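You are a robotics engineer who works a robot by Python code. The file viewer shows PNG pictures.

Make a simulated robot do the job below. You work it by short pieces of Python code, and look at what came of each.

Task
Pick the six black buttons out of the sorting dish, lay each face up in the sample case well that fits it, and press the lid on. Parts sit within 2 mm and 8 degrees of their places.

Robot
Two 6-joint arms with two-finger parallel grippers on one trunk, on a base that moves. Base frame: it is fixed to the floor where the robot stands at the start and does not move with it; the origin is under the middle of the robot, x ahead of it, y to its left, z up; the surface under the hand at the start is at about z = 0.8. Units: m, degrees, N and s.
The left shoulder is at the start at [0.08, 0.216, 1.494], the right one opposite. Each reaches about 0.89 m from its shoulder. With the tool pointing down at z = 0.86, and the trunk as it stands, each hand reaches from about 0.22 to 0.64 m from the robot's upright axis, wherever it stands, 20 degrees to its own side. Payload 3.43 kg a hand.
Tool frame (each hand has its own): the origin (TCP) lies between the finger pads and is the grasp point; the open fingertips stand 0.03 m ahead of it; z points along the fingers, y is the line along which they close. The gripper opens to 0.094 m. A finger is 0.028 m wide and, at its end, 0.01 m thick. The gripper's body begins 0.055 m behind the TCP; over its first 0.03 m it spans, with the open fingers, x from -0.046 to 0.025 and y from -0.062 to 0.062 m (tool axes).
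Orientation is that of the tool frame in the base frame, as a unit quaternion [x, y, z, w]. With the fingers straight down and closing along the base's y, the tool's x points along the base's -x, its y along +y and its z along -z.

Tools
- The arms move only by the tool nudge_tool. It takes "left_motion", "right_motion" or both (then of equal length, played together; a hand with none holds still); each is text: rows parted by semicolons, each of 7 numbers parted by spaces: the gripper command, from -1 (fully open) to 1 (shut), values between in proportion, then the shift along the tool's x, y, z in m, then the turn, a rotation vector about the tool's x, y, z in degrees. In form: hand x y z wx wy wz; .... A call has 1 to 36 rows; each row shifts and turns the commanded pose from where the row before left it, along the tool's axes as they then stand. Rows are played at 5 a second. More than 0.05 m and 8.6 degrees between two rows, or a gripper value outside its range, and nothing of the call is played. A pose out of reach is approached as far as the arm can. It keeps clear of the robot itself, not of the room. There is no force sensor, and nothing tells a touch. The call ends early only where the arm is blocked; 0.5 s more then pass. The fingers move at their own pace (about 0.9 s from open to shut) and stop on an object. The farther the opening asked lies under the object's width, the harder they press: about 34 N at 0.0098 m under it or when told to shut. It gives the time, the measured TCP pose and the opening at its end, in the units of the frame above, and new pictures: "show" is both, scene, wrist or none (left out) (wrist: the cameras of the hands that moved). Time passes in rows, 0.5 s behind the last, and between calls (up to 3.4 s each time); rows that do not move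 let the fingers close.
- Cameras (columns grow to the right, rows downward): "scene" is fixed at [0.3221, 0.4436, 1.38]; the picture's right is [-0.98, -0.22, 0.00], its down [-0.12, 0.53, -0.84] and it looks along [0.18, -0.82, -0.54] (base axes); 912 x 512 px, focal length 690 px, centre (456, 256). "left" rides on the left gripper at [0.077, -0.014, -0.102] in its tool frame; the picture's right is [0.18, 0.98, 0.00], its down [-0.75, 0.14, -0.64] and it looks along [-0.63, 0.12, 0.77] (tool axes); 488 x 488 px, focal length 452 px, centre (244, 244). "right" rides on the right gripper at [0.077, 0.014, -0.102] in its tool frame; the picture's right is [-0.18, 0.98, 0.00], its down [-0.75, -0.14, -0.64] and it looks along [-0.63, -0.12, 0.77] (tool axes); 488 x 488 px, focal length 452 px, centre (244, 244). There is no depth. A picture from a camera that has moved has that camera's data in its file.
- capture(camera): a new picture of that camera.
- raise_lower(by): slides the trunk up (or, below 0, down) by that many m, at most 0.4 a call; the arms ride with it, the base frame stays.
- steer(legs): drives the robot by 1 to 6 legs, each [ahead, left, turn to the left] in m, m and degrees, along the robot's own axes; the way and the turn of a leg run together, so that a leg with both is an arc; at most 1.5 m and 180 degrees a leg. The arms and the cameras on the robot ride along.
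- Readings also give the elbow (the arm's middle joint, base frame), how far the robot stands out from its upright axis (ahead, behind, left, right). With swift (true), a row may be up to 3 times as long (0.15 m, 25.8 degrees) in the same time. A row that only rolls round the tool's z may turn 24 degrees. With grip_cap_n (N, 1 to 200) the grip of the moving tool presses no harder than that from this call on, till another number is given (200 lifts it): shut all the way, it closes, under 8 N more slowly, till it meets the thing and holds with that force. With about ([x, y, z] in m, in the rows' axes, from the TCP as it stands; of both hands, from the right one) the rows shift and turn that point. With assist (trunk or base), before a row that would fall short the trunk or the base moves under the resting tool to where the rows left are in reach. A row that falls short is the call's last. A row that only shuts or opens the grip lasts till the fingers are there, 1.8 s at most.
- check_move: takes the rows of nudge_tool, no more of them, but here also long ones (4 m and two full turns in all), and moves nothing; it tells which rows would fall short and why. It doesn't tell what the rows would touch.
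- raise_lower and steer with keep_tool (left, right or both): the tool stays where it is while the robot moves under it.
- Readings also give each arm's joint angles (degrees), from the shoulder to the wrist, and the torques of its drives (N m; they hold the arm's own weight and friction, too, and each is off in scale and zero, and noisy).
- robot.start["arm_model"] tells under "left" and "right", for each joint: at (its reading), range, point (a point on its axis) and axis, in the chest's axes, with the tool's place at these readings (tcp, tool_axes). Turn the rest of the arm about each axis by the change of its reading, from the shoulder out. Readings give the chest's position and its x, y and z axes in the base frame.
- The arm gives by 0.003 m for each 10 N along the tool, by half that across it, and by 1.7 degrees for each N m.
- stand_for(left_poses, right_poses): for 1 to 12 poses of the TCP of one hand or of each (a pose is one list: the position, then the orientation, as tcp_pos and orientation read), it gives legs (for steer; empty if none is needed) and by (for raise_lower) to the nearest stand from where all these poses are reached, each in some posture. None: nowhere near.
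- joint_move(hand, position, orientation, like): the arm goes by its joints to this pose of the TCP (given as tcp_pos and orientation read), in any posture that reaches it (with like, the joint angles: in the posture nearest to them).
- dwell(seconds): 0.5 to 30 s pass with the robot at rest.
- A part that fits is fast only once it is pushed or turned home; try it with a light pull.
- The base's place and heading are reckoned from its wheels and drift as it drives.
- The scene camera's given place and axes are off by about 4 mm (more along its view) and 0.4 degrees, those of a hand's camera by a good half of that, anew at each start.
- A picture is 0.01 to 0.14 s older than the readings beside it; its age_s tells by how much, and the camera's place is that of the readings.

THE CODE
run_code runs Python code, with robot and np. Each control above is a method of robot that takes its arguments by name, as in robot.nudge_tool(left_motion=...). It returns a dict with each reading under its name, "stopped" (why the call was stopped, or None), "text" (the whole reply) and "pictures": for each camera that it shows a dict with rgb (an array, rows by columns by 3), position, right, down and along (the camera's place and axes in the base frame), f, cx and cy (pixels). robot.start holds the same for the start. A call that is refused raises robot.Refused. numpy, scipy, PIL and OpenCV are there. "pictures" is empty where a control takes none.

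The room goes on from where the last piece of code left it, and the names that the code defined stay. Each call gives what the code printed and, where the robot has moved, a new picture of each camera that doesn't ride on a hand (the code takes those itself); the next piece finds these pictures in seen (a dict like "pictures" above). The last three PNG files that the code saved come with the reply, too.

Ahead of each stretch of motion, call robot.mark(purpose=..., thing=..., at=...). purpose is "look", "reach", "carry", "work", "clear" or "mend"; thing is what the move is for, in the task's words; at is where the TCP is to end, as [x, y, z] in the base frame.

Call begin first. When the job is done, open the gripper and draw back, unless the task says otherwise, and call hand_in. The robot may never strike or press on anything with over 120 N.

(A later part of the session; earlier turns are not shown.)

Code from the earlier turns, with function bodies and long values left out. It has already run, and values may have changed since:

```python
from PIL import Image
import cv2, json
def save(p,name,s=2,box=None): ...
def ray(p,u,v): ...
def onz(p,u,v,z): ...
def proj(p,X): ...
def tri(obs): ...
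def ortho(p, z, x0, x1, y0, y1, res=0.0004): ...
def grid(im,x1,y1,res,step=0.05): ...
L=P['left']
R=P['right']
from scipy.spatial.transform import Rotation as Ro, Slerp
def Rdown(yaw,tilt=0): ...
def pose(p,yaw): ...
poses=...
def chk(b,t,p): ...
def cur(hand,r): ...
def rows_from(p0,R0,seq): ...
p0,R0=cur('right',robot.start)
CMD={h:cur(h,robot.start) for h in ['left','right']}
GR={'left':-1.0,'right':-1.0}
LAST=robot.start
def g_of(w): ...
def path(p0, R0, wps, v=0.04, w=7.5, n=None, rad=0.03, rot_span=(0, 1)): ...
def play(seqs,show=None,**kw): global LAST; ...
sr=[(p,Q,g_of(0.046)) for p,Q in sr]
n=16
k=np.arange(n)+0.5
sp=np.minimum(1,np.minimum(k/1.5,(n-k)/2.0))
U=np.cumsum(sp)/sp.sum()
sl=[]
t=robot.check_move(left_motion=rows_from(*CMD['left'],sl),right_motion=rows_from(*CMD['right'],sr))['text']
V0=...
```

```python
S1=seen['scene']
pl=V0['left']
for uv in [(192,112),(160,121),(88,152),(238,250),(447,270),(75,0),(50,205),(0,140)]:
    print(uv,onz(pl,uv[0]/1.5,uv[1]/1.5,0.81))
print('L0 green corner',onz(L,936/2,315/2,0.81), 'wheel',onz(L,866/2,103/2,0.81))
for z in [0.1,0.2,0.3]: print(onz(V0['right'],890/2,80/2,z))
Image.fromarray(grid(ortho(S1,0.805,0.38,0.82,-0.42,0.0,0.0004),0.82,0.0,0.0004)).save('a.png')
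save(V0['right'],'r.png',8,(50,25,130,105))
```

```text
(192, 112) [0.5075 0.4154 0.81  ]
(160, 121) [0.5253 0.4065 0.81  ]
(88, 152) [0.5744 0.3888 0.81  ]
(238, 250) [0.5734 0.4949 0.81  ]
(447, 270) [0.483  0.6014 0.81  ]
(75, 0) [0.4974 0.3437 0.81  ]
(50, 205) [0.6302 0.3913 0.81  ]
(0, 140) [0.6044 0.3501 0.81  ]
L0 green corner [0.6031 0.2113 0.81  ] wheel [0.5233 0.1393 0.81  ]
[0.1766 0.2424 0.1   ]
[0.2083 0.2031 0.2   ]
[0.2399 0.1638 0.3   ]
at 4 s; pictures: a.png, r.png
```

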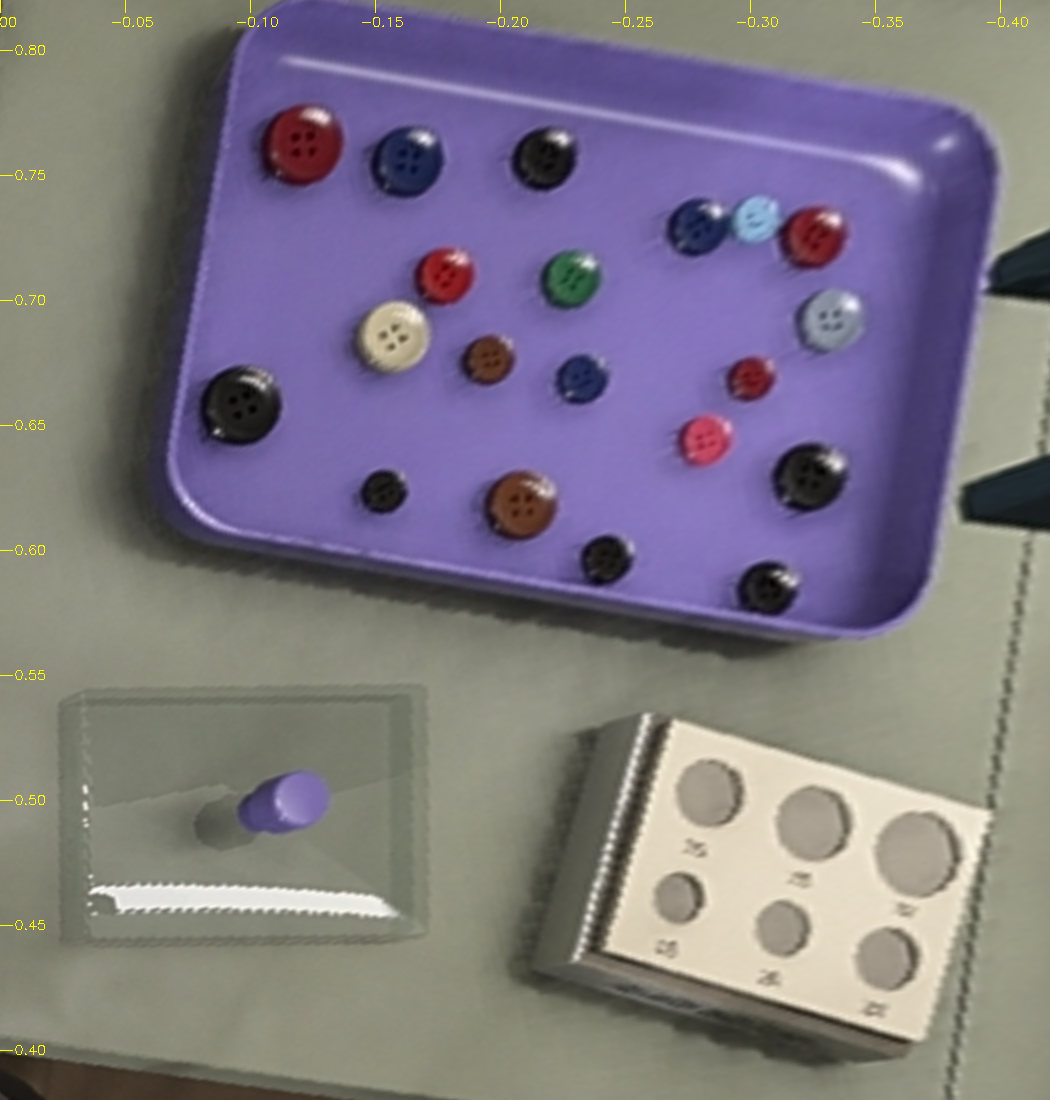

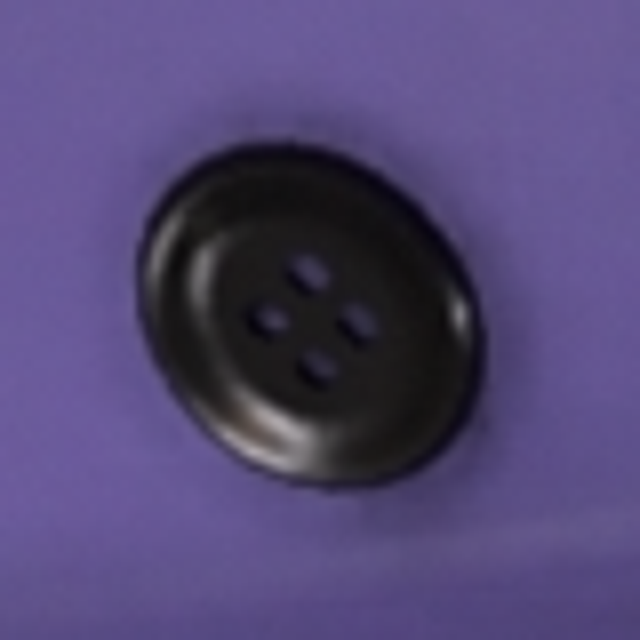

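```python
robot.mark(purpose='reach',thing='black button (32 mm)',at=[0.652,-0.095,0.93])
r=robot.steer(legs=[[0.12,0,0]]); print(r['text'])
V1={c:robot.capture(camera=c)['pictures'][c] for c in ['left','right','scene']}
save(V1['left'],'l.png',1.5); save(V1['right'],'r.png',2)
R1=r
```

```text
clock: 5.2
left_tcp_pos: [0.4749, 0.4051, 1.0474]
left_orientation: [-0.298, 0.946, 0.038, 0.12]
left_grip_width: 0.094
left_joint angles: [35.2, -9.0, 0.0, 127.2, 0.0, -103.5, -0.3]
left_joint torques: [-0.33, 4.66, 0.11, 8.01, -0.13, 0.27, -0.01]
left_elbow: [0.185, 0.2042, 1.129]
right_tcp_pos: [0.6573, -0.0956, 1.0422]
right_orientation: [-0.662, 0.749, 0.002, -0.002]
right_grip_width: 0.0461
right_joint angles: [-14.9, 20.0, 0.0, 91.9, 0.0, -112.0, -68.1]
right_joint torques: [0.41, 12.95, 0.31, 6.93, -0.01, -0.1, -0.08]
right_elbow: [0.3547, -0.1774, 1.1665]
trunk travel left (down, up): [-0.825, 0.015]
robot x, y, heading: [0.1249, 0.0002, 0.1]
stands out: [0.586, 0.37, 0.465, 0.304]
chest position: [0.1283, -0.0007, 1.4928]
chest axes: [[1.0, 0.0002, -0.0037], [-0.0002, 1.0, 0.0], [0.0037, 0.0, 1.0]]
at 5 s; pictures: scene, l.png, r.png
```

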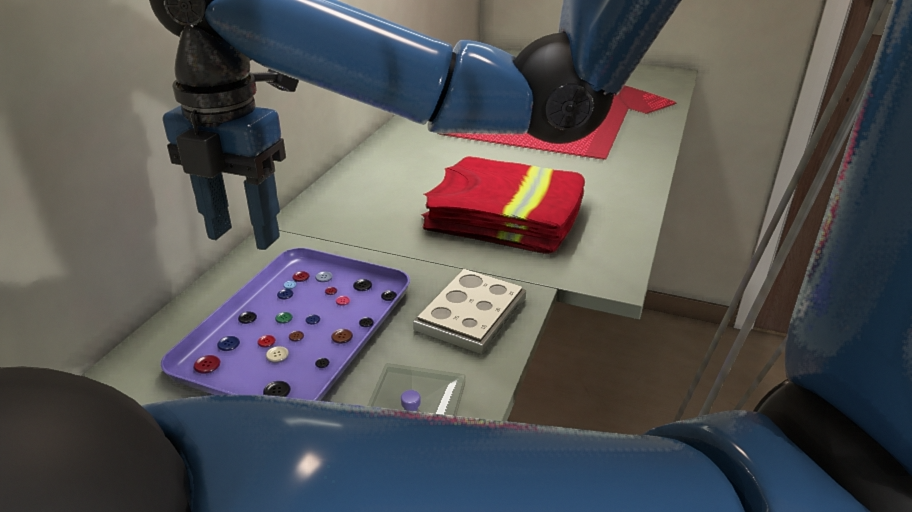

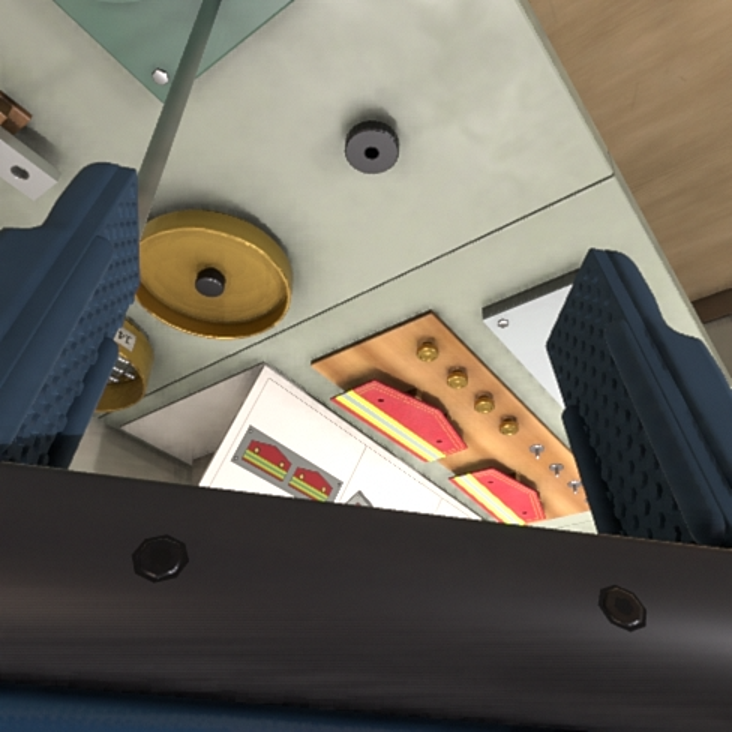

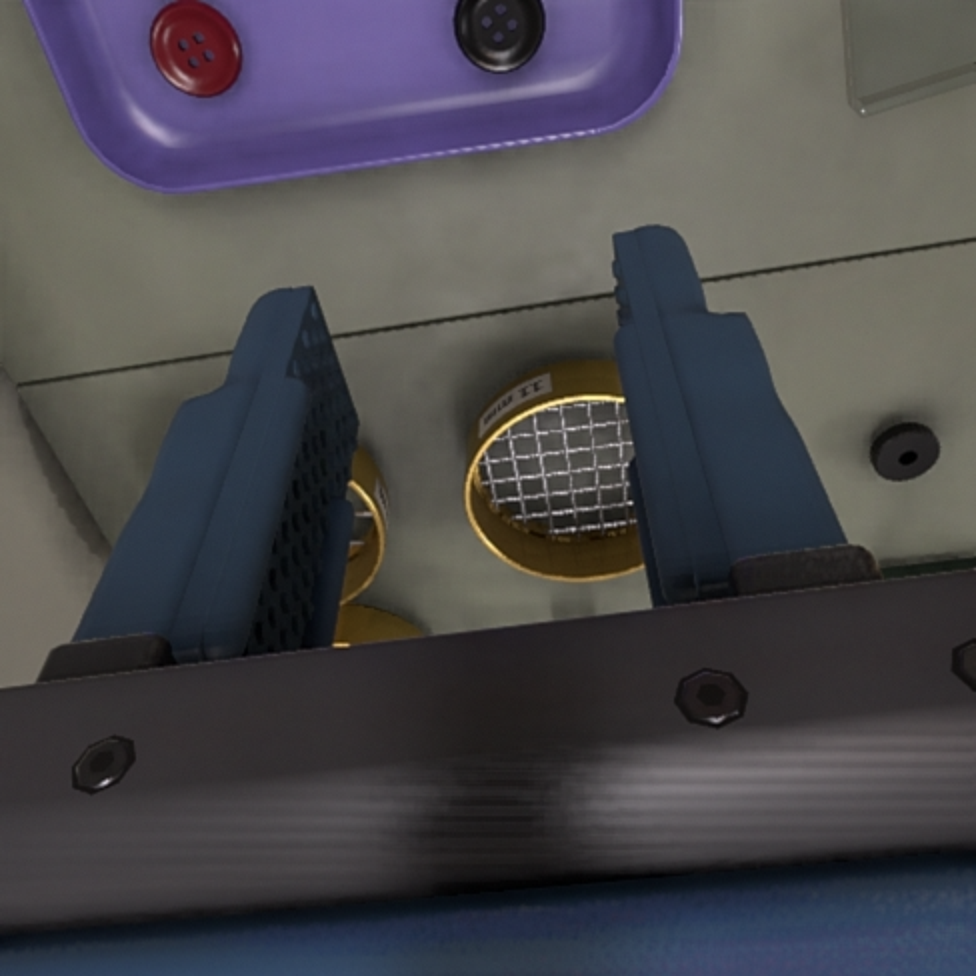

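```python
A=[];b=[]
for p,uvs in [(V0['left'],[(87,153),(66,188)]),(V1['left'],[(211,3),(180,100),(150,185)])]:
    for uv in uvs:
        o,d=ray(p,uv[0]/1.5,uv[1]/1.5); nrm=np.array([-d[1],d[0]]); nrm/=np.linalg.norm(nrm); A.append(nrm); b.append(nrm@o[:2])
post=np.linalg.lstsq(np.array(A),np.array(b),rcond=None)[0]; print('post',post, np.array(A)@post-b)
pL,RL=cur('left',R1)
cs=[pL+RL.apply([x,y,z]) for x in (-0.046,0.025) for y in np.linspace(-0.062,0.062,13) for z in (-0.055,-0.085,-0.12)]+[pL+RL.apply([x,y,0.03]) for x in (-0.014,0.014) for y in (-0.06,0.06)]
dm=min(np.linalg.norm(c[:2]-post) for c in cs); print('clearance',dm)
if dm>0.03:
    r=robot.raise_lower(by=-0.11); print(r['text']); R2=r
    V2={c:robot.capture(camera=c)['pictures'][c] for c in ['left','right','scene']}
    save(V2['left'],'l.png',1.5); save(V2['right'],'r.png',2)
```

```text
post [0.5714 0.3869] [-0.0012  0.0011  0.0008 -0.0004 -0.0003]
clearance 0.03870642548385653
clock: 7.1
left_tcp_pos: [0.4719, 0.4055, 0.9404]
left_orientation: [-0.297, 0.946, 0.039, 0.123]
left_grip_width: 0.094
left_joint angles: [35.3, -9.0, 0.0, 127.3, 0.1, -103.6, -0.3]
left_joint torques: [-0.71, 4.93, -0.21, 8.03, -0.08, 0.46, 0.03]
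left_elbow: [0.1845, 0.2028, 1.0186]
right_tcp_pos: [0.6541, -0.0962, 0.9339]
right_orientation: [-0.662, 0.749, 0.001, -0.001]
right_grip_width: 0.0461
right_joint angles: [-14.9, 20.0, 0.0, 91.9, 0.0, -112.0, -68.1]
right_joint torques: [0.75, 13.35, -0.03, 6.78, 0.01, 0.1, -0.06]
right_elbow: [0.3548, -0.1747, 1.0569]
trunk travel left (down, up): [-0.715, 0.125]
robot x, y, heading: [0.1249, 0.0011, 0.1]
stands out: [0.582, 0.37, 0.465, 0.304]
chest position: [0.1215, 0.0011, 1.3829]
chest axes: [[1.0, 0.0002, -0.0002], [-0.0002, 1.0, 0.0], [0.0002, 0.0, 1.0]]
at 7 s; pictures: scene, l.png, r.png
```

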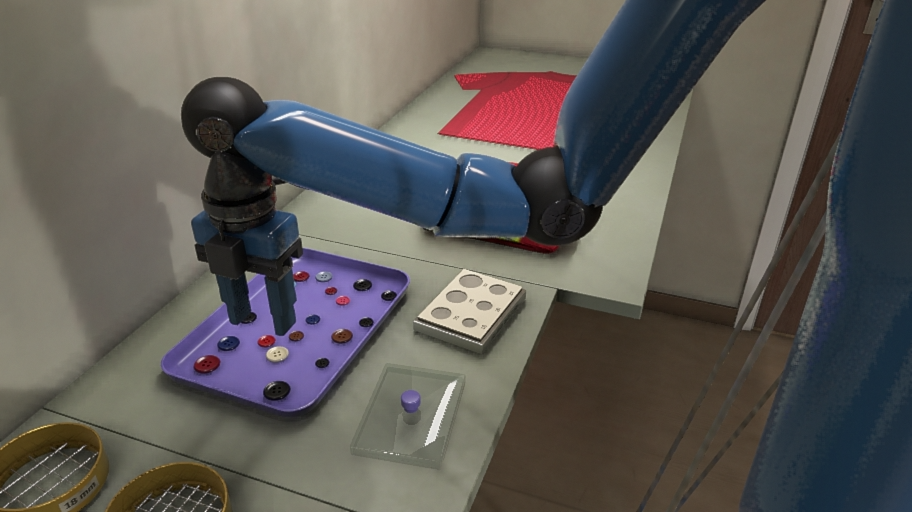

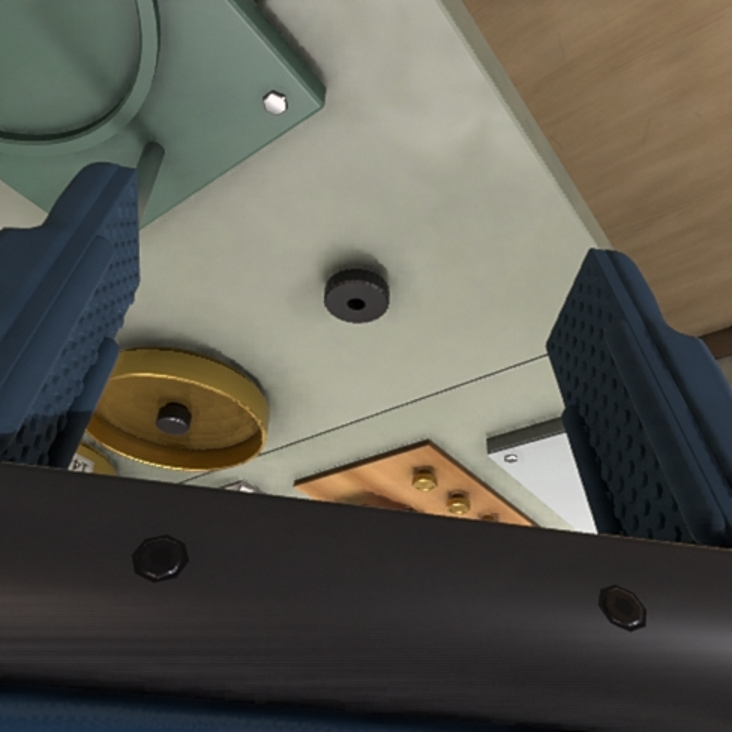

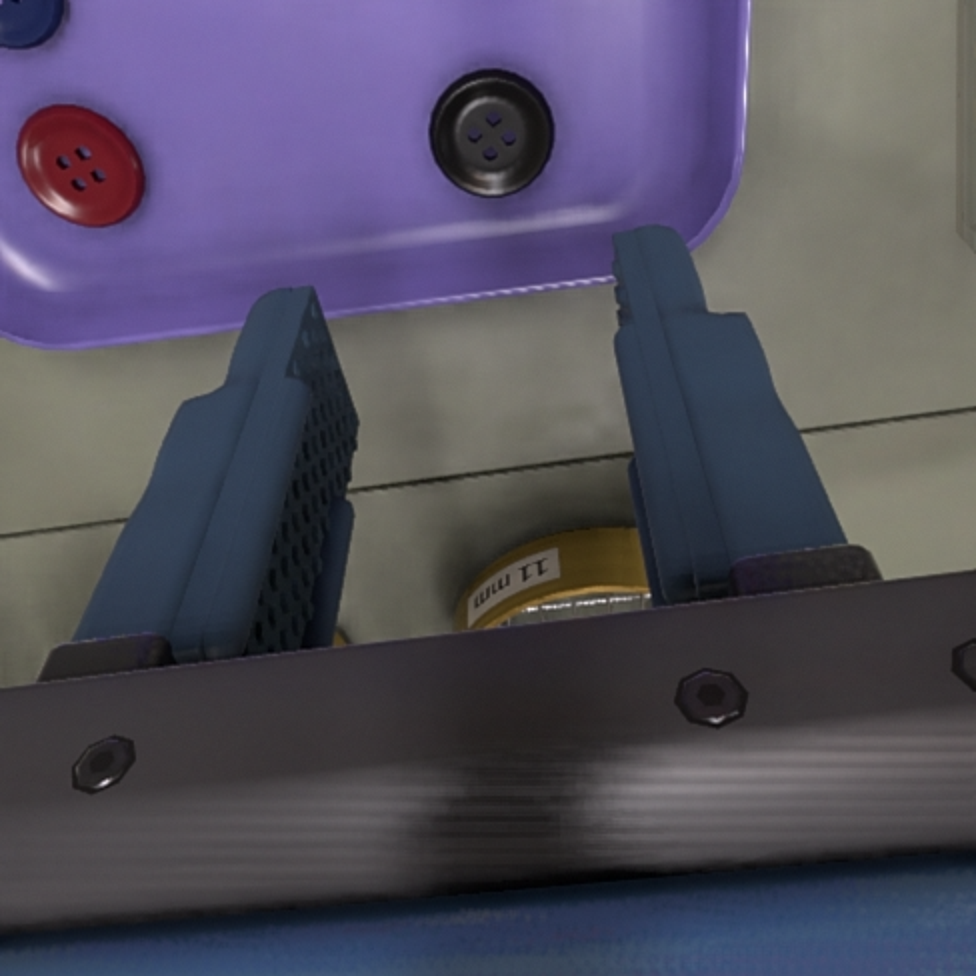

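```python
from scipy.optimize import least_squares
from scipy.ndimage import map_coordinates, gaussian_filter1d
def projN(p,X):
    q=np.asarray(X)-p['position']; z=q@p['along']
    return np.stack([p['cx']+p['f']*(q@p['right'])/z,p['cy']+p['f']*(q@p['down'])/z],-1)
def onzN(p,uv,z):
    d=p['along']+np.outer((uv[:,0]-p['cx'])/p['f'],p['right'])+np.outer((uv[:,1]-p['cy'])/p['f'],p['down'])
    return p['position']+d*((z-p['position'][2])/d[:,2])[:,None]
def samp(img,uv): return map_coordinates(img,[uv[...,1]-0.5,uv[...,0]-0.5],order=1,mode='nearest')
def chan(p,mode):
    a=p['rgb'].astype(float)
    return {'gray':a.mean(-1),'blue':a[...,2],'br':a[...,2]-a[...,1],'red':a[...,0]}[mode]
def circfit(xy,r=None,sc=0.00015):
    c=xy.mean(0); r0=np.linalg.norm(xy-c,axis=1).mean()
    if r is None:
        s=least_squares(lambda t:np.linalg.norm(xy-t[:2],axis=1)-t[2],[*c,r0],loss='soft_l1',f_scale=sc)
        s=least_squares(lambda t:np.linalg.norm(xy-t[:2],axis=1)-t[2],s.x,loss='cauchy',f_scale=sc,x_scale=0.001); return s.x[:2],s.x[2],s.fun
    s=least_squares(lambda t:np.linalg.norm(xy-t,axis=1)-r,c,loss='soft_l1',f_scale=sc)
    s=least_squares(lambda t:np.linalg.norm(xy-t,axis=1)-r,s.x,loss='cauchy',f_scale=sc,x_scale=0.001); return s.x,r,s.fun
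def edges(p,c,r,span,mode='blue',angs=None,sign=1):
    img=chan(p,mode); angs=np.radians(np.arange(0,360,4) if angs is None else angs)
    t=np.linspace(-span,span,81); dirs=np.stack([np.cos(angs),np.sin(angs),0*angs],-1)
    X=np.array(c)+dirs[:,None,:]*(r+t)[None,:,None]; uv=projN(p,X); I=samp(img,uv)
    pxs=np.linalg.norm(uv[:,-1]-uv[:,0],axis=1).mean()/80
    G=sign*gaussian_filter1d(I,max(0.7/pxs,1),axis=1,order=1,mode='nearest'); k=G.argmax(1)
    ok=(k>2)&(k<78)&(uv[...,0].min(1)>1)&(uv[...,1].min(1)>1)&(uv[...,0].max(1)<img.shape[1]-1)&(uv[...,1].max(1)<img.shape[0]-1)
    return uv[np.arange(len(k)),k][ok],G.max(1)[ok]
def fitc(p,c,r,mode='blue',span=0.004,angs=None,fixr=False,it=3):
    c=np.array(c,float)
    for i in range(it):
        uv,g=edges(p,c,r,span if i==0 else min(span,max(0.0015,2.5*np.linalg.norm(c-p['position'])/p['f'])),mode,angs)
        m=g>0.35*np.median(g); uv=uv[m]
        xy=onzN(p,uv,c[2])[:,:2]; cc,r,res=circfit(xy,r if fixr else None); c[:2]=cc
    return dict(c=c,r=r,uv=uv,res=res,mad=np.median(abs(res)))
def draw(p,fits,name,s=4,pad=25,extra=[]):
    pts=np.vstack([f['uv'] for f in fits]); H,W=p['rgb'].shape[:2]
    x0,y0=np.maximum(pts.min(0)-pad,0).astype(int); x1,y1=np.minimum(pts.max(0)+pad,[W,H]).astype(int)
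    im=cv2.resize(p['rgb'][y0:y1,x0:x1].astype(np.uint8),None,fx=s,fy=s,interpolation=cv2.INTER_CUBIC)
    for u in pts: cv2.circle(im,tuple(((u-[x0,y0])*s).astype(int)),1,(255,0,0),-1)
    for u in extra: cv2.circle(im,tuple(((np.array(u)-[x0,y0])*s).astype(int)),1,(0,255,0),-1)
    if name: Image.fromarray(im).save(name)
    return im
obs=[]
for nm,p,uv in [('V0',V0['right'],(89,64)),('V1',V1['right'],(250,12)),('V2',V2['right'],(246,66)),('L',L,(122,147)),('S',S1,(277,390))]:
    f=fitc(p,onz(p,*uv,0.804),0.016); 
    zk=p['position'][2]-(p['position'][2]-0.804)*0.016/f['r']
    print(nm,f['c'],'D',round(f['r']*2000,2),'mad',round(f['mad']*1000,3),'z for D=32',round(zk,4)); obs.append((p,*proj(p,f['c'])))
    if nm=='V2': draw(p,[f],'a.png',8)
print(tri(obs[:3])); print(tri([obs[0],obs[2]])); print(tri(obs))
obs=[]
for nm,p,uv in [('V1',V1['right'],(98,24)),('V2',V2['right'],(40,83)),('L',L,(97,232)),('S',S1,(207,364))]:
    f=fitc(p,onz(p,*uv,0.804),0.016); print(nm,f['c'],'D',round(f['r']*2000,2),'mad',round(f['mad']*1000,3)); obs.append((p,*proj(p,f['c'])))
print(tri(obs))
```

```text
V0 [ 0.6518 -0.0957  0.804 ] D 31.74 mad 0.102 z for D=32 0.8012
V1 [ 0.6534 -0.0955  0.804 ] D 31.41 mad 0.098 z for D=32 0.7976
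V2 [ 0.6521 -0.0947  0.804 ] D 32.05 mad 0.065 z for D=32 0.8043
L [ 0.6537 -0.0957  0.804 ] D 31.79 mad 0.14 z for D=32 0.8016
S [ 0.6582 -0.0967  0.804 ] D 31.73 mad 0.248 z for D=32 0.7991
(array([ 0.6528, -0.0948,  0.8019]), [array([0.1, 0.7]), array([1., 0.]), array([-1.4, -1.1])])
(array([ 0.6519, -0.0953,  0.8041]), [array([0.1, 0.7]), array([ 0., -1.])])
(array([ 0.6533, -0.0953,  0.8053]), [array([-2.1,  1.7]), array([0.2, 0.7]), array([-2.7,  0.5]), array([0.1, 0.4]), array([3.2, 0.7])])
V1 [ 0.7563 -0.1199  0.804 ] D 31.81 mad 0.095
V2 [ 0.7565 -0.1189  0.804 ] D 32.35 mad 0.106
L [ 0.7574 -0.1197  0.804 ] D 31.86 mad 0.185
S [ 0.7623 -0.1208  0.804 ] D 31.94 mad 0.364
(array([ 0.7575, -0.1193,  0.8048]), [array([-1.3,  1.9]), array([-2.7,  0.5]), array([0.2, 0.6]), array([2.8, 0.9])])
at 7 s; pictures: a.png
```

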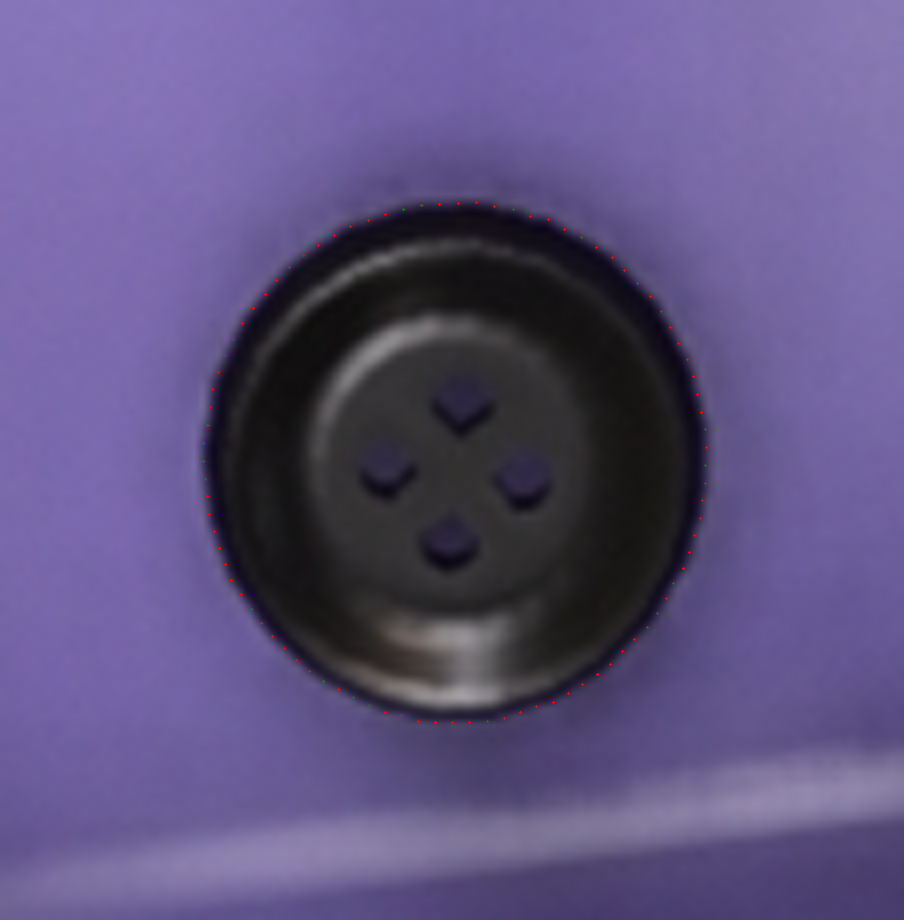

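```python
CT={'position':np.array([0.077,0.014,-0.102]),'f':452.4,'cx':244.0,'cy':244.0}
# camera in tool frame from the readings
def intool(p,r):
    t,Q=cur('right',r); Qi=Q.inv()
    return {k:Qi.apply(p[k]-t if k=='position' else p[k]) for k in ['position','right','down','along']}
print(intool(R,robot.start)); print(intool(V2['right'],R2)); print(intool(V1['right'],R1))
CT.update(intool(R,robot.start))
def ov(p,pts,name,box,s):
    im=cv2.resize(p['rgb'][box[1]:box[3],box[0]:box[2]].astype(np.uint8),None,fx=s,fy=s,interpolation=cv2.INTER_CUBIC)
    im=(255*(im/255.)**0.6).astype(np.uint8)
    for u in pts: cv2.circle(im,tuple(((np.array(u)-box[:2])*s).astype(int)),3,(255,0,0),-1)
    Image.fromarray(im).save(name)
pts=[proj(CT,[x,y,0.03]) for x in (-0.014,-0.007,0,0.007,0.014) for y in (-0.023,0.023)]+[proj(CT,[0,0,0.03])]
ov(V2['right'],pts,'a.png',(100,95,390,270),5)
pts=[proj(CT,[x,y,0.03]) for x in (-0.014,-0.007,0,0.007,0.014) for y in (-0.047,0.047)]
ov(R,pts,'r.png',(20,80,488,270),3)
save(V2['scene'],'s.png',10,(205,260,315,350))
```

```text
{'position': array([ 0.0769,  0.0157, -0.1028]), 'right': array([-0.1845,  0.9828,  0.0021]), 'down': array([-0.754 , -0.1402, -0.6418]), 'along': array([-0.6305, -0.12  ,  0.7669])}
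{'position': array([ 0.0764,  0.0161, -0.104 ]), 'right': array([-0.1821,  0.9833,  0.0039]), 'down': array([-0.7547, -0.1371, -0.6416]), 'along': array([-0.6303, -0.1197,  0.7671])}
{'position': array([ 0.0773,  0.0136, -0.1011]), 'right': array([-0.1844,  0.9829,  0.0018]), 'down': array([-0.7529, -0.1401, -0.643 ]), 'along': array([-0.6317, -0.1199,  0.7659])}
at 7 s; pictures: a.png, r.png, s.png
```

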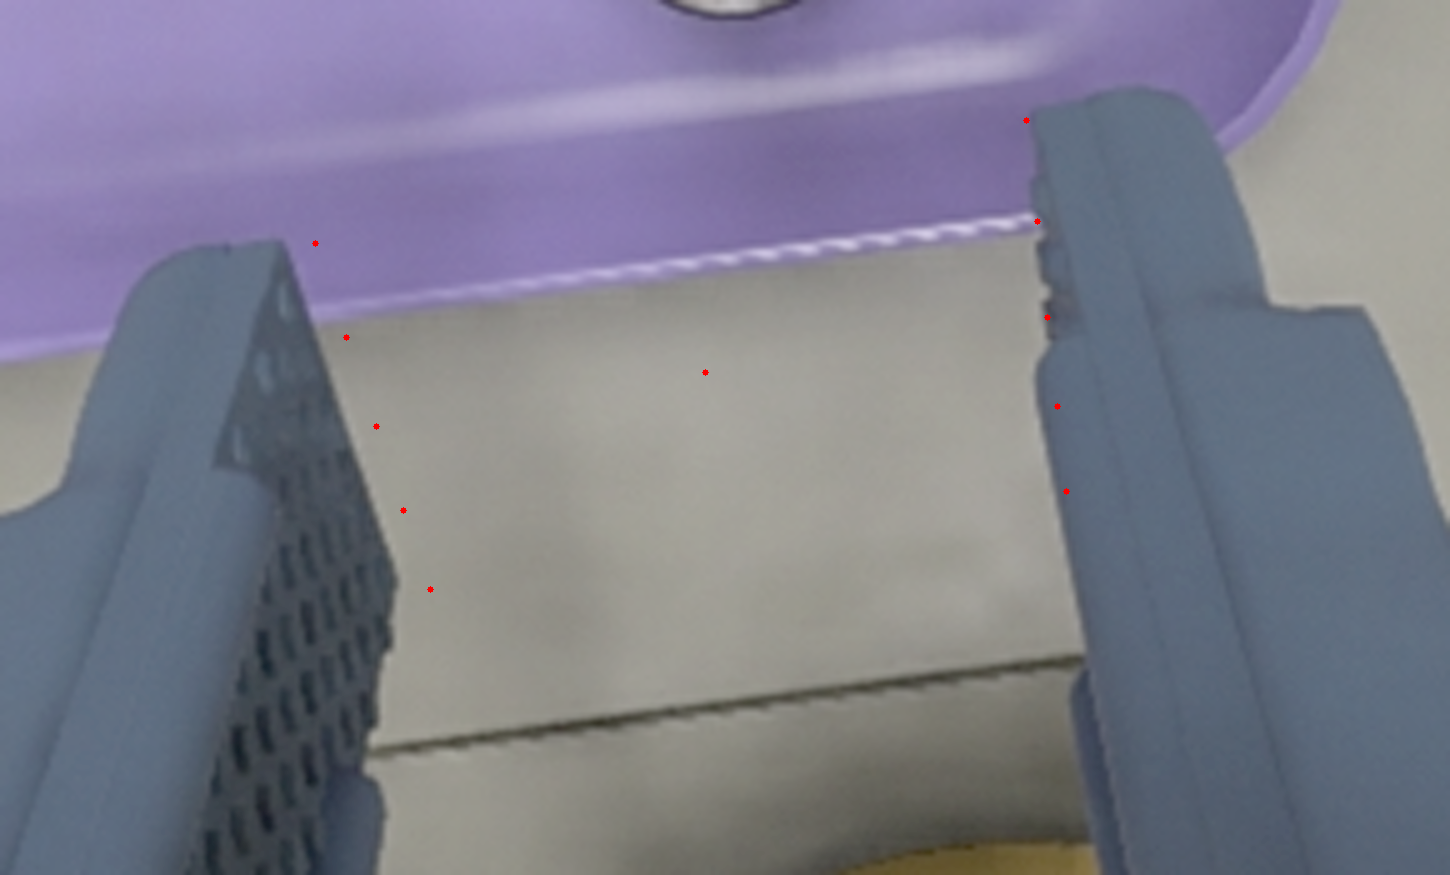

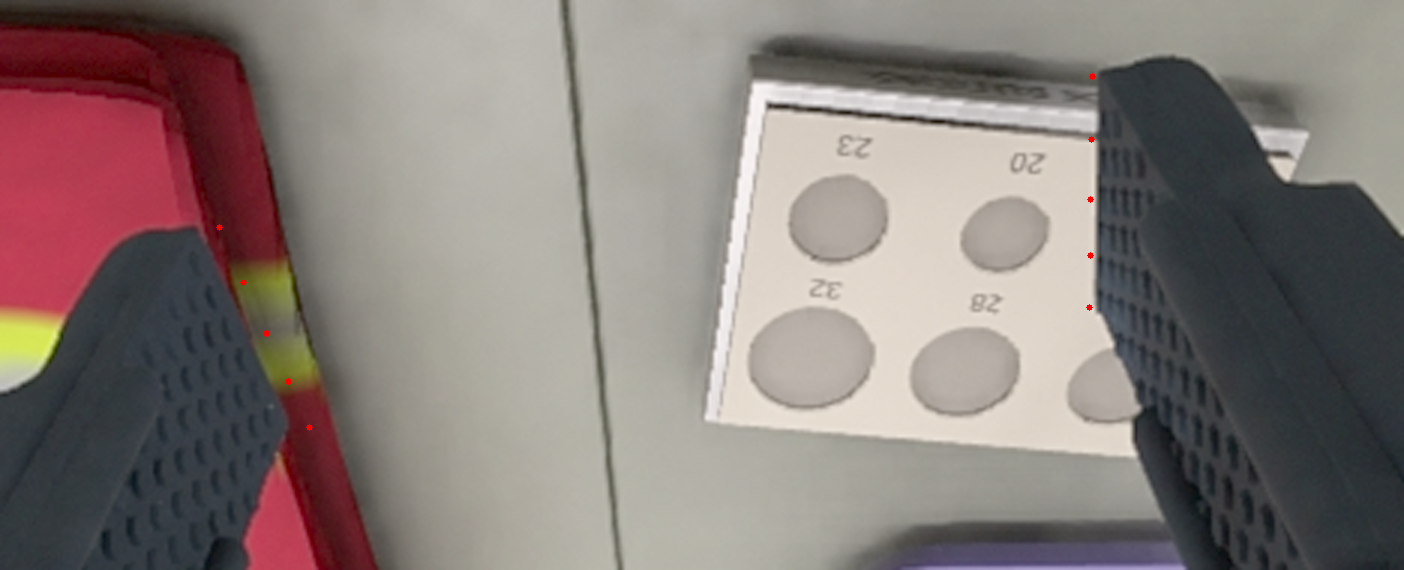

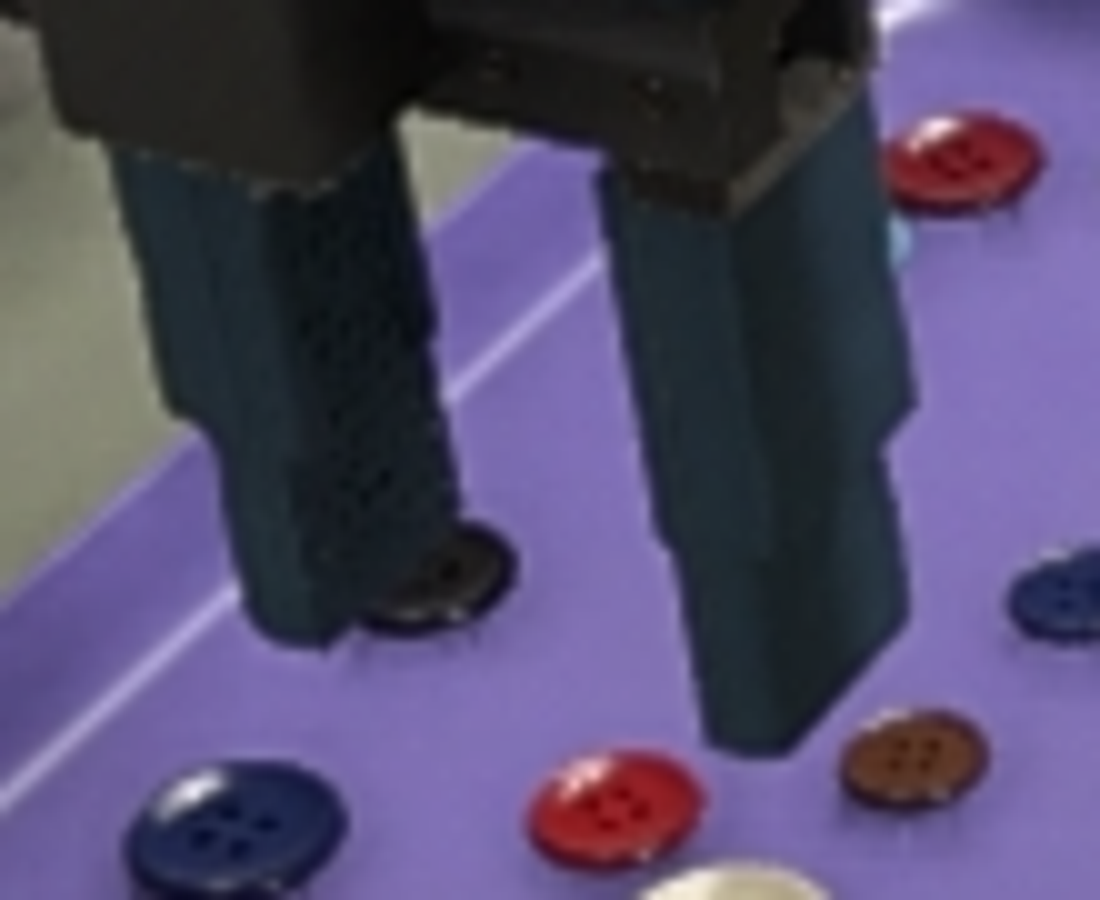

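```python
al=np.array([-0.6303,-0.1184,0.7673]); al/=np.linalg.norm(al); rt=np.array([-0.1846,0.9828,0]); rt-=al*(rt@al); rt/=np.linalg.norm(rt)
CN={'position':np.array([0.077,0.0144,-0.102]),'right':rt,'down':np.cross(al,rt),'along':al,'f':452.4,'cx':244.0,'cy':244.0}
def Rcam(p): return Ro.from_matrix(np.stack([p['right'],p['down'],p['along']],1))
def tcp_from_cam(p):
    Q=Rcam(p)*Rcam(CN).inv(); return p['position']-Q.apply(CN['position']),Q
for nm,p,r in [('start',R,robot.start),('V1',V1['right'],R1),('V2',V2['right'],R2)]:
    t,Q=tcp_from_cam(p); t2,Q2=cur('right',r); print(nm,t,t2,(Q*Rdown(83 if nm!='start' else 0).inv()).as_rotvec(degrees=True))
t,Q=tcp_from_cam(V0['right']); print('V0',t,(Q*Rdown(83).inv()).as_rotvec(degrees=True))
CMD['right']=((tcp_from_cam(V2['right'])[0]+cur('right',R2)[0])/2,Rdown(83.1))
LOG=[]
def mv(wps,yaw=None,w=None,show='wrist',tag='',v=0.04,n=None,rad=0.03,rot_span=(0,1),pre=[],post=[],**kw):
    Q=CMD['right'][1] if yaw is None else Rdown(yaw)
    g=GR['right'] if w is None else g_of(w)
    p0,Q0=(pre[-1][0],pre[-1][1]) if pre else CMD['right']
    s=pre+[(p,q,g) for p,q in path(p0,Q0,list(wps[:-1])+[(wps[-1],Q)],v=v,n=n,rad=rad,rot_span=rot_span)]
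    s+=[(s[-1][0],s[-1][1],gg) for gg in post]
    return run(s,tag,**kw)
def run(s,tag='',**kw):
    r=play({'right':s},**kw)
    p=robot.capture(camera='right')['pictures']['right']; sc=robot.capture(camera='scene')['pictures']['scene']
    t,Q=tcp_from_cam(p); print(' cam tcp',t,'vs cmd mm',(t-CMD['right'][0])*1000,(Q*CMD['right'][1].inv()).as_rotvec(degrees=True).round(2),'tq',r['right_joint torques'])
    e=dict(tag=tag,p=p,s=sc,r=r,cmd=CMD['right'],w=r['right_grip_width']); LOG.append(e); return e
robot.mark(purpose='reach',thing='black button (32 mm)',at=[0.652,-0.095,0.833])
e=mv([[0.6522,-0.095,0.848]],83,w=0.042,tag='pre32',v=0.03)
save(e['p'],'r.png',2)
f=fitc(e['p'],[0.6522,-0.095,0.804],0.016); print(f['c'],f['r']*2000,f['mad']); draw(e['p'],[f],'a.png',6,pad=50)
```

```text
start [ 0.334  -0.3548  1.0228] [ 0.3339 -0.3559  1.022 ] [-0.1239 -0.0129  0.0056]
V1 [ 0.6583 -0.0959  1.0415] [ 0.6573 -0.0956  1.0422] [ 0.1062  0.189  -0.0471]
V2 [ 0.6527 -0.0955  0.936 ] [ 0.6541 -0.0962  0.9339] [-0.0387 -0.0596  0.0929]
V0 [ 0.5316 -0.0943  1.0444] [-0.0178  0.0136  0.0593]
right n 5 stopped None pos [ 0.6529 -0.0947  0.8493] err mm [0.7 0.3 1.3] rot err [ 0.    0.   -0.06] w 0.0421 t 9.2
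 cam tcp [ 0.6543 -0.0937  0.8482] vs cmd mm [2.1127 1.2757 0.1656] [-0.11 -0.03  0.01] tq [0.73, 12.92, -0.08, 7.08, 0.0, -0.11, -0.07]
[ 0.6542 -0.0943  0.804 ] 32.23767048490665 7.891441774227938e-05
at 9 s; pictures: scene, r.png, a.png
```

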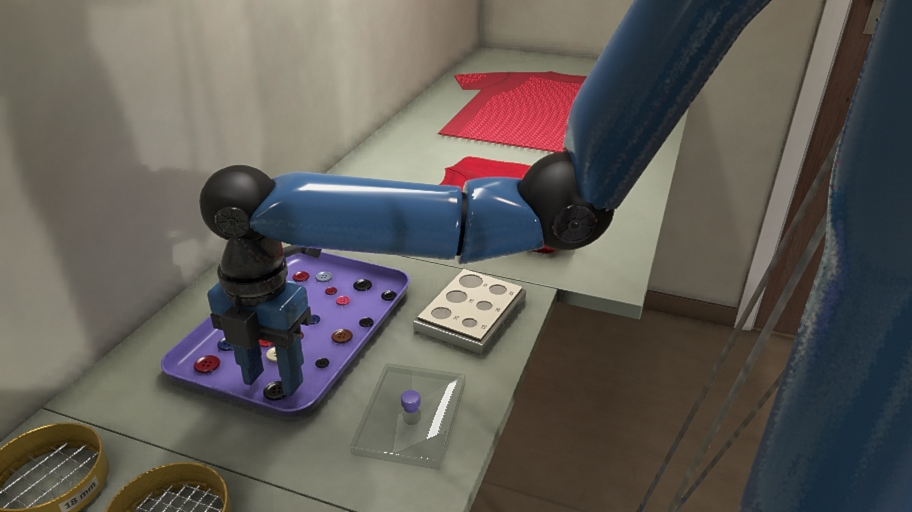

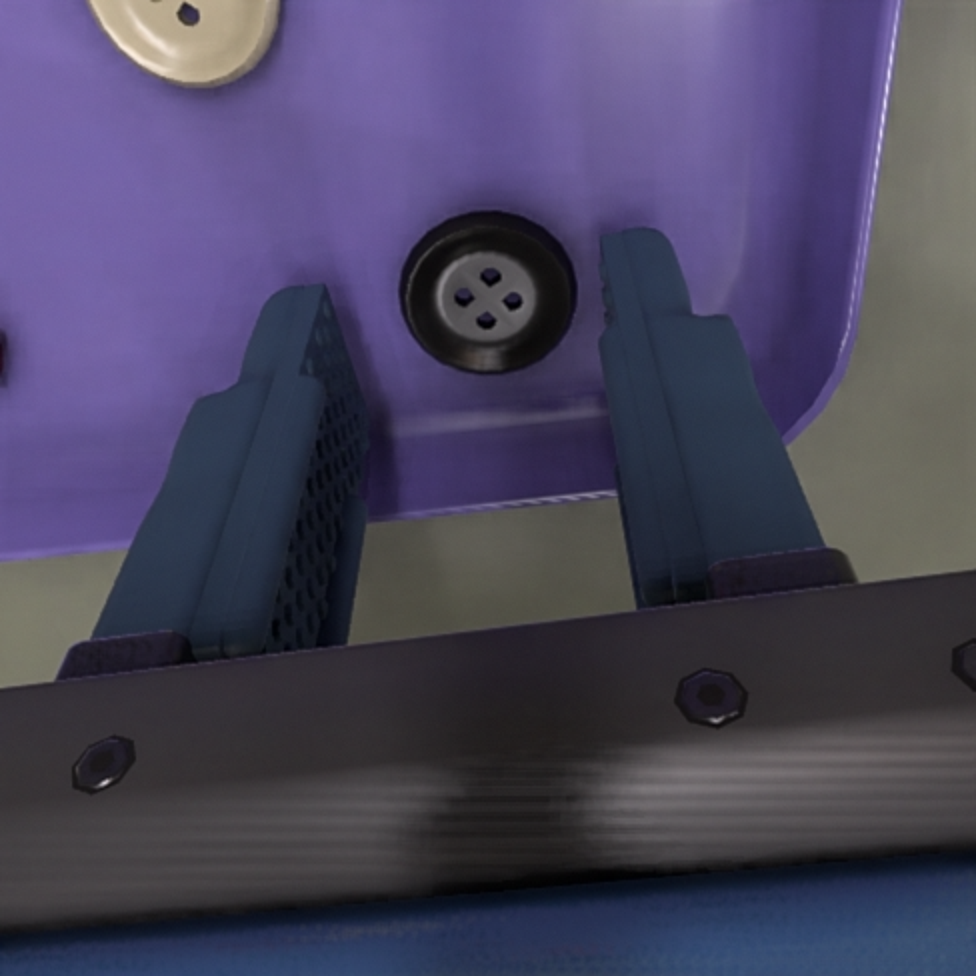

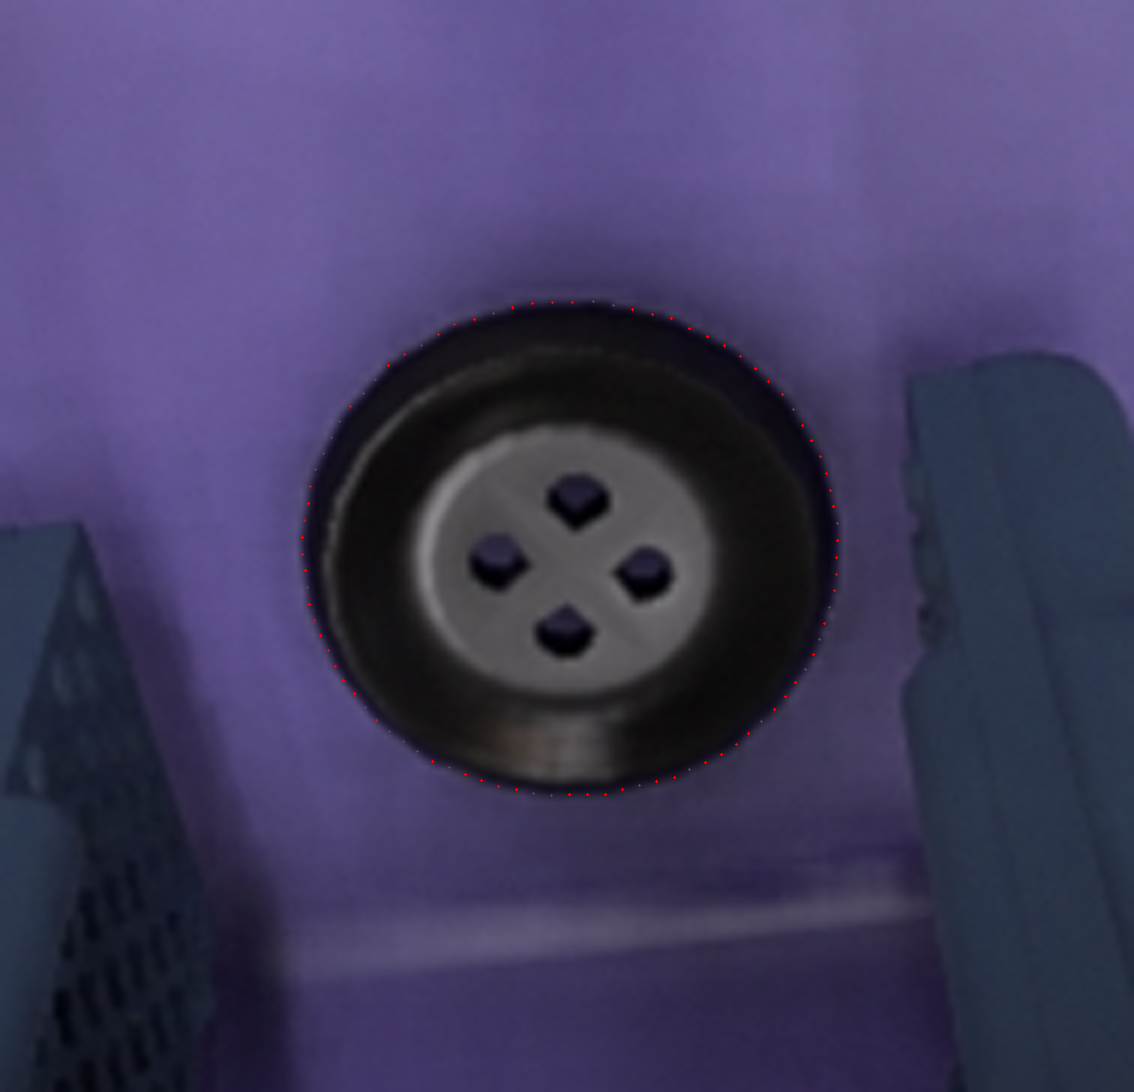

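```python
def tile(items,name,s=14,h=12):
    ims=[]
    for p,uv in items:
        u0,v0=int(uv[0])-h,int(uv[1])-h
        im=cv2.resize(p['rgb'][v0:v0+2*h,u0:u0+2*h].astype(np.uint8),None,fx=s,fy=s,interpolation=cv2.INTER_CUBIC)
        im=(255*(im/255.)**0.6).astype(np.uint8); cv2.circle(im,(int((uv[0]-u0)*s),int((uv[1]-v0)*s)),2,(255,0,0),-1); ims.append(im)
    while len(ims)%4: ims.append(np.zeros_like(ims[0]))
    Image.fromarray(np.vstack([np.hstack(ims[i:i+4]) for i in range(0,len(ims),4)])).save(name)
FC=[(V2['right'],0.0461,1,-1,(156.4,142.9)),(V2['right'],0.0461,-1,-1,(179.8,210.8)),(V2['right'],0.0461,1,1,(306.0,116.6)),
    (R,0.094,1,-1,(85.7,155.8)),(R,0.094,-1,-1,(115.7,221.3)),(R,0.094,1,1,(386.3,103.5)),(R,0.094,-1,1,(385.7,182.7)),(LOG[0]['p'],0.042,1,-1,(162.5,141.8)),(LOG[0]['p'],0.042,1,1,(299.5,117.7))]
tile([(x[0],x[4]) for x in FC],'a.png')
def mount(t):
    Q=Ro.from_rotvec(t[3:6],degrees=True)
    return dict(CN,position=CN['position']+t[:3]*0.001,right=Q.apply(CN['right']),down=Q.apply(CN['down']),along=Q.apply(CN['along']))
def resf(t):
    C=mount(t); o=[]
    for _,w,sx,sy,uv in FC: o+=list((proj(C,[sx*(0.014+t[6]*0.001),sy*(w/2+t[7]*0.001),0.03])-uv)/0.4)
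    return np.r_[o,t[:3]/2.2,t[3:6]/0.25,t[6]/0.5,(t[7]-1)/1.5]
s=least_squares(resf,np.zeros(8)); print(s.x, np.sqrt(np.diag(np.linalg.inv(s.jac.T@s.jac))), (s.fun[:18]*0.4).round(1))
CT=mount(s.x)
def camat(cmd,p,C=None):
    C=C or CT; t,Q=cmd
    return dict(p,position=t+Q.apply(C['position']),right=Q.apply(C['right']),down=Q.apply(C['down']),along=Q.apply(C['along']))
cmdV2=((tcp_from_cam(V2['right'])[0]+cur('right',R2)[0])/2,Rdown(83.1))
obs=[]
for p in [camat(cmdV2,V2['right']),camat(LOG[0]['cmd'],LOG[0]['p'])]:
    f=fitc(p,[0.6522,-0.095,0.804],0.016); obs.append((p,*proj(p,f['c'])))
    f2=fitc(p,f['c'],0.016,angs=np.r_[-30:31:3,150:211:3]-7)
    print(f['c'],f['r']*2000,f2['r']*2000,'z for 32',p['position'][2]-(p['position'][2]-0.804)*0.016/f2['r'])
print(tri(obs))
```

```text
[-2.0662  2.3124  1.3278  0.3589  0.0371 -0.118  -0.2345  0.7627] [0.5714 0.4903 0.5445 0.1641 0.2246 0.0945 0.0744 0.1236] [-0.1 -0.2  0.1  1.2  0.2  0.6 -0.3 -1.   0.3  0.3  0.2  0.  -0.5 -1.4
  0.  -0.1  0.   0.6]
[ 0.6517 -0.0937  0.804 ] 31.73343880394412 31.603128237550994 z for 32 0.8010914523666708
[ 0.6505 -0.094   0.804 ] 31.94080020159265 31.629329477525538 z for 32 0.8023045568681249
(array([ 0.6516, -0.0924,  0.8004]), [array([1., 0.]), array([-1.4, -0. ])])
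at 9 s; pictures: a.png
```

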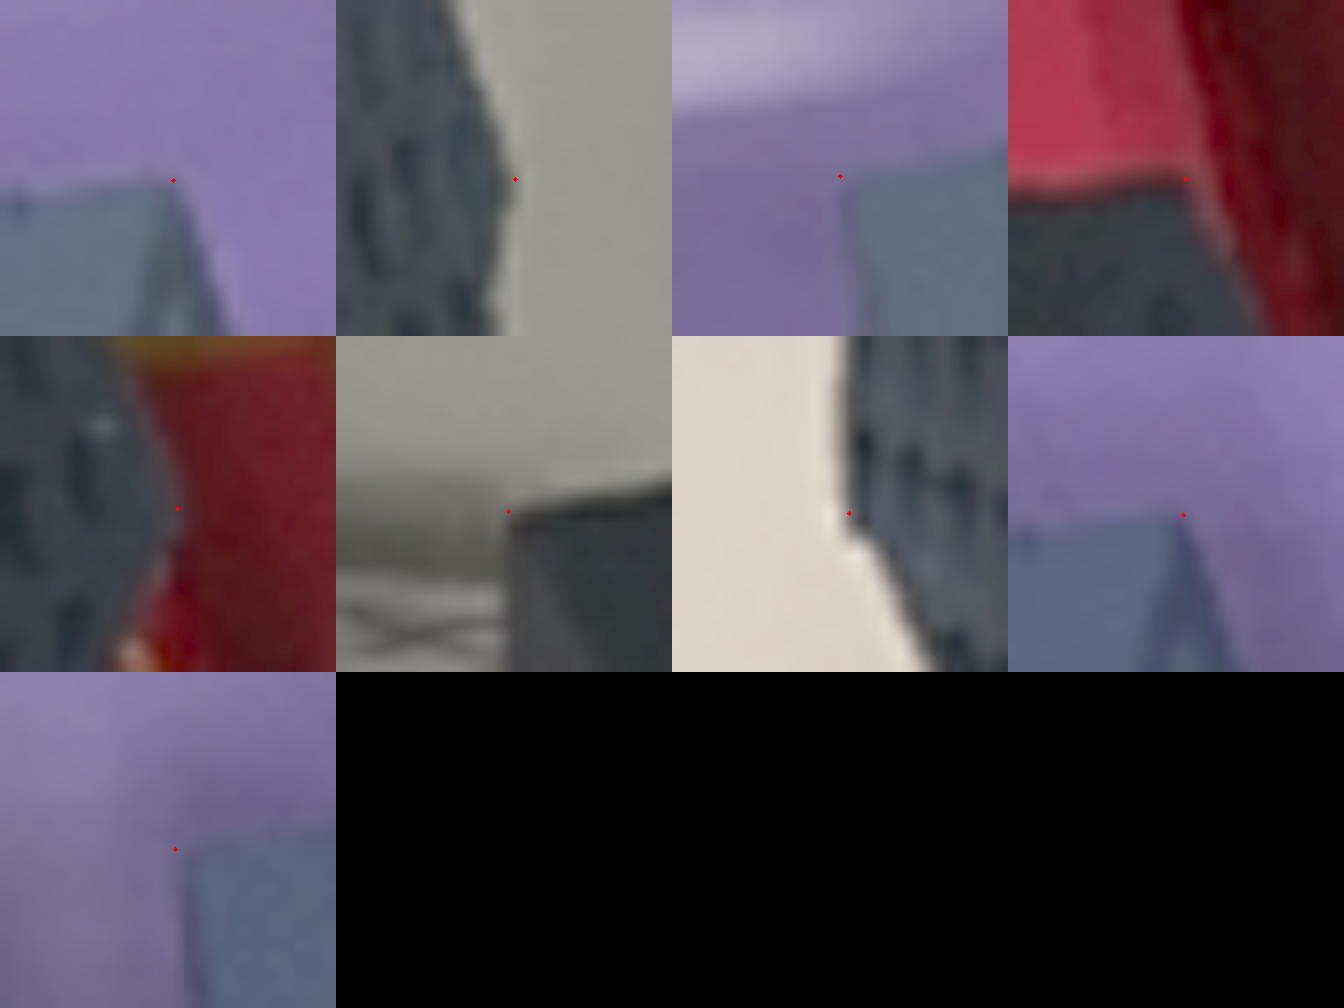

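```python
def cam(e): return camat(e['cmd'],e['p'])
def button(e,c,D,name='a.png',angs=None,mode='blue',span=0.004):
    p=cam(e); yaw=np.degrees(np.arctan2(*(-e['cmd'][1].apply([1,0,0]))[1::-1]))
    f=fitc(p,c,D/2,mode=mode,angs=None if angs is None else np.array(angs)+yaw,span=span)
    if name: draw(e['p'],[f],name,6,pad=40)
    t,Q=e['cmd']
    print(' button at',f['c'],'D %.2f'%(f['r']*2000),'mad %.2f'%(f['mad']*1000),'in tool mm',Q.inv().apply(f['c']-t)*1000)
    return f
e=mv([[0.6508,-0.0933,0.8315]],tag='down32',v=0.008)
f=button(e,[0.6508,-0.0933,0.8023],0.032)
save(e['p'],'r.png',2); save(e['s'],'s.png',10,(230,355,330,425))
```

```text
right n 4 stopped None pos [ 0.6508 -0.0936  0.8334] err mm [ 0.  -0.3  1.9] rot err [ 0.    0.   -0.06] w 0.0421 t 10.3
 cam tcp [ 0.6519 -0.0929  0.8341] vs cmd mm [1.0738 0.44   2.5967] [ 0.15 -0.01  0.02] tq [0.52, 10.13, 0.12, 5.78, 0.08, -0.26, -0.1]
 button at [ 0.6504 -0.0937  0.8023] D 31.94 mad 0.11 in tool mm [ 0.4294  0.3567 29.2   ]
at 10 s; pictures: scene, a.png, r.png, s.png
```

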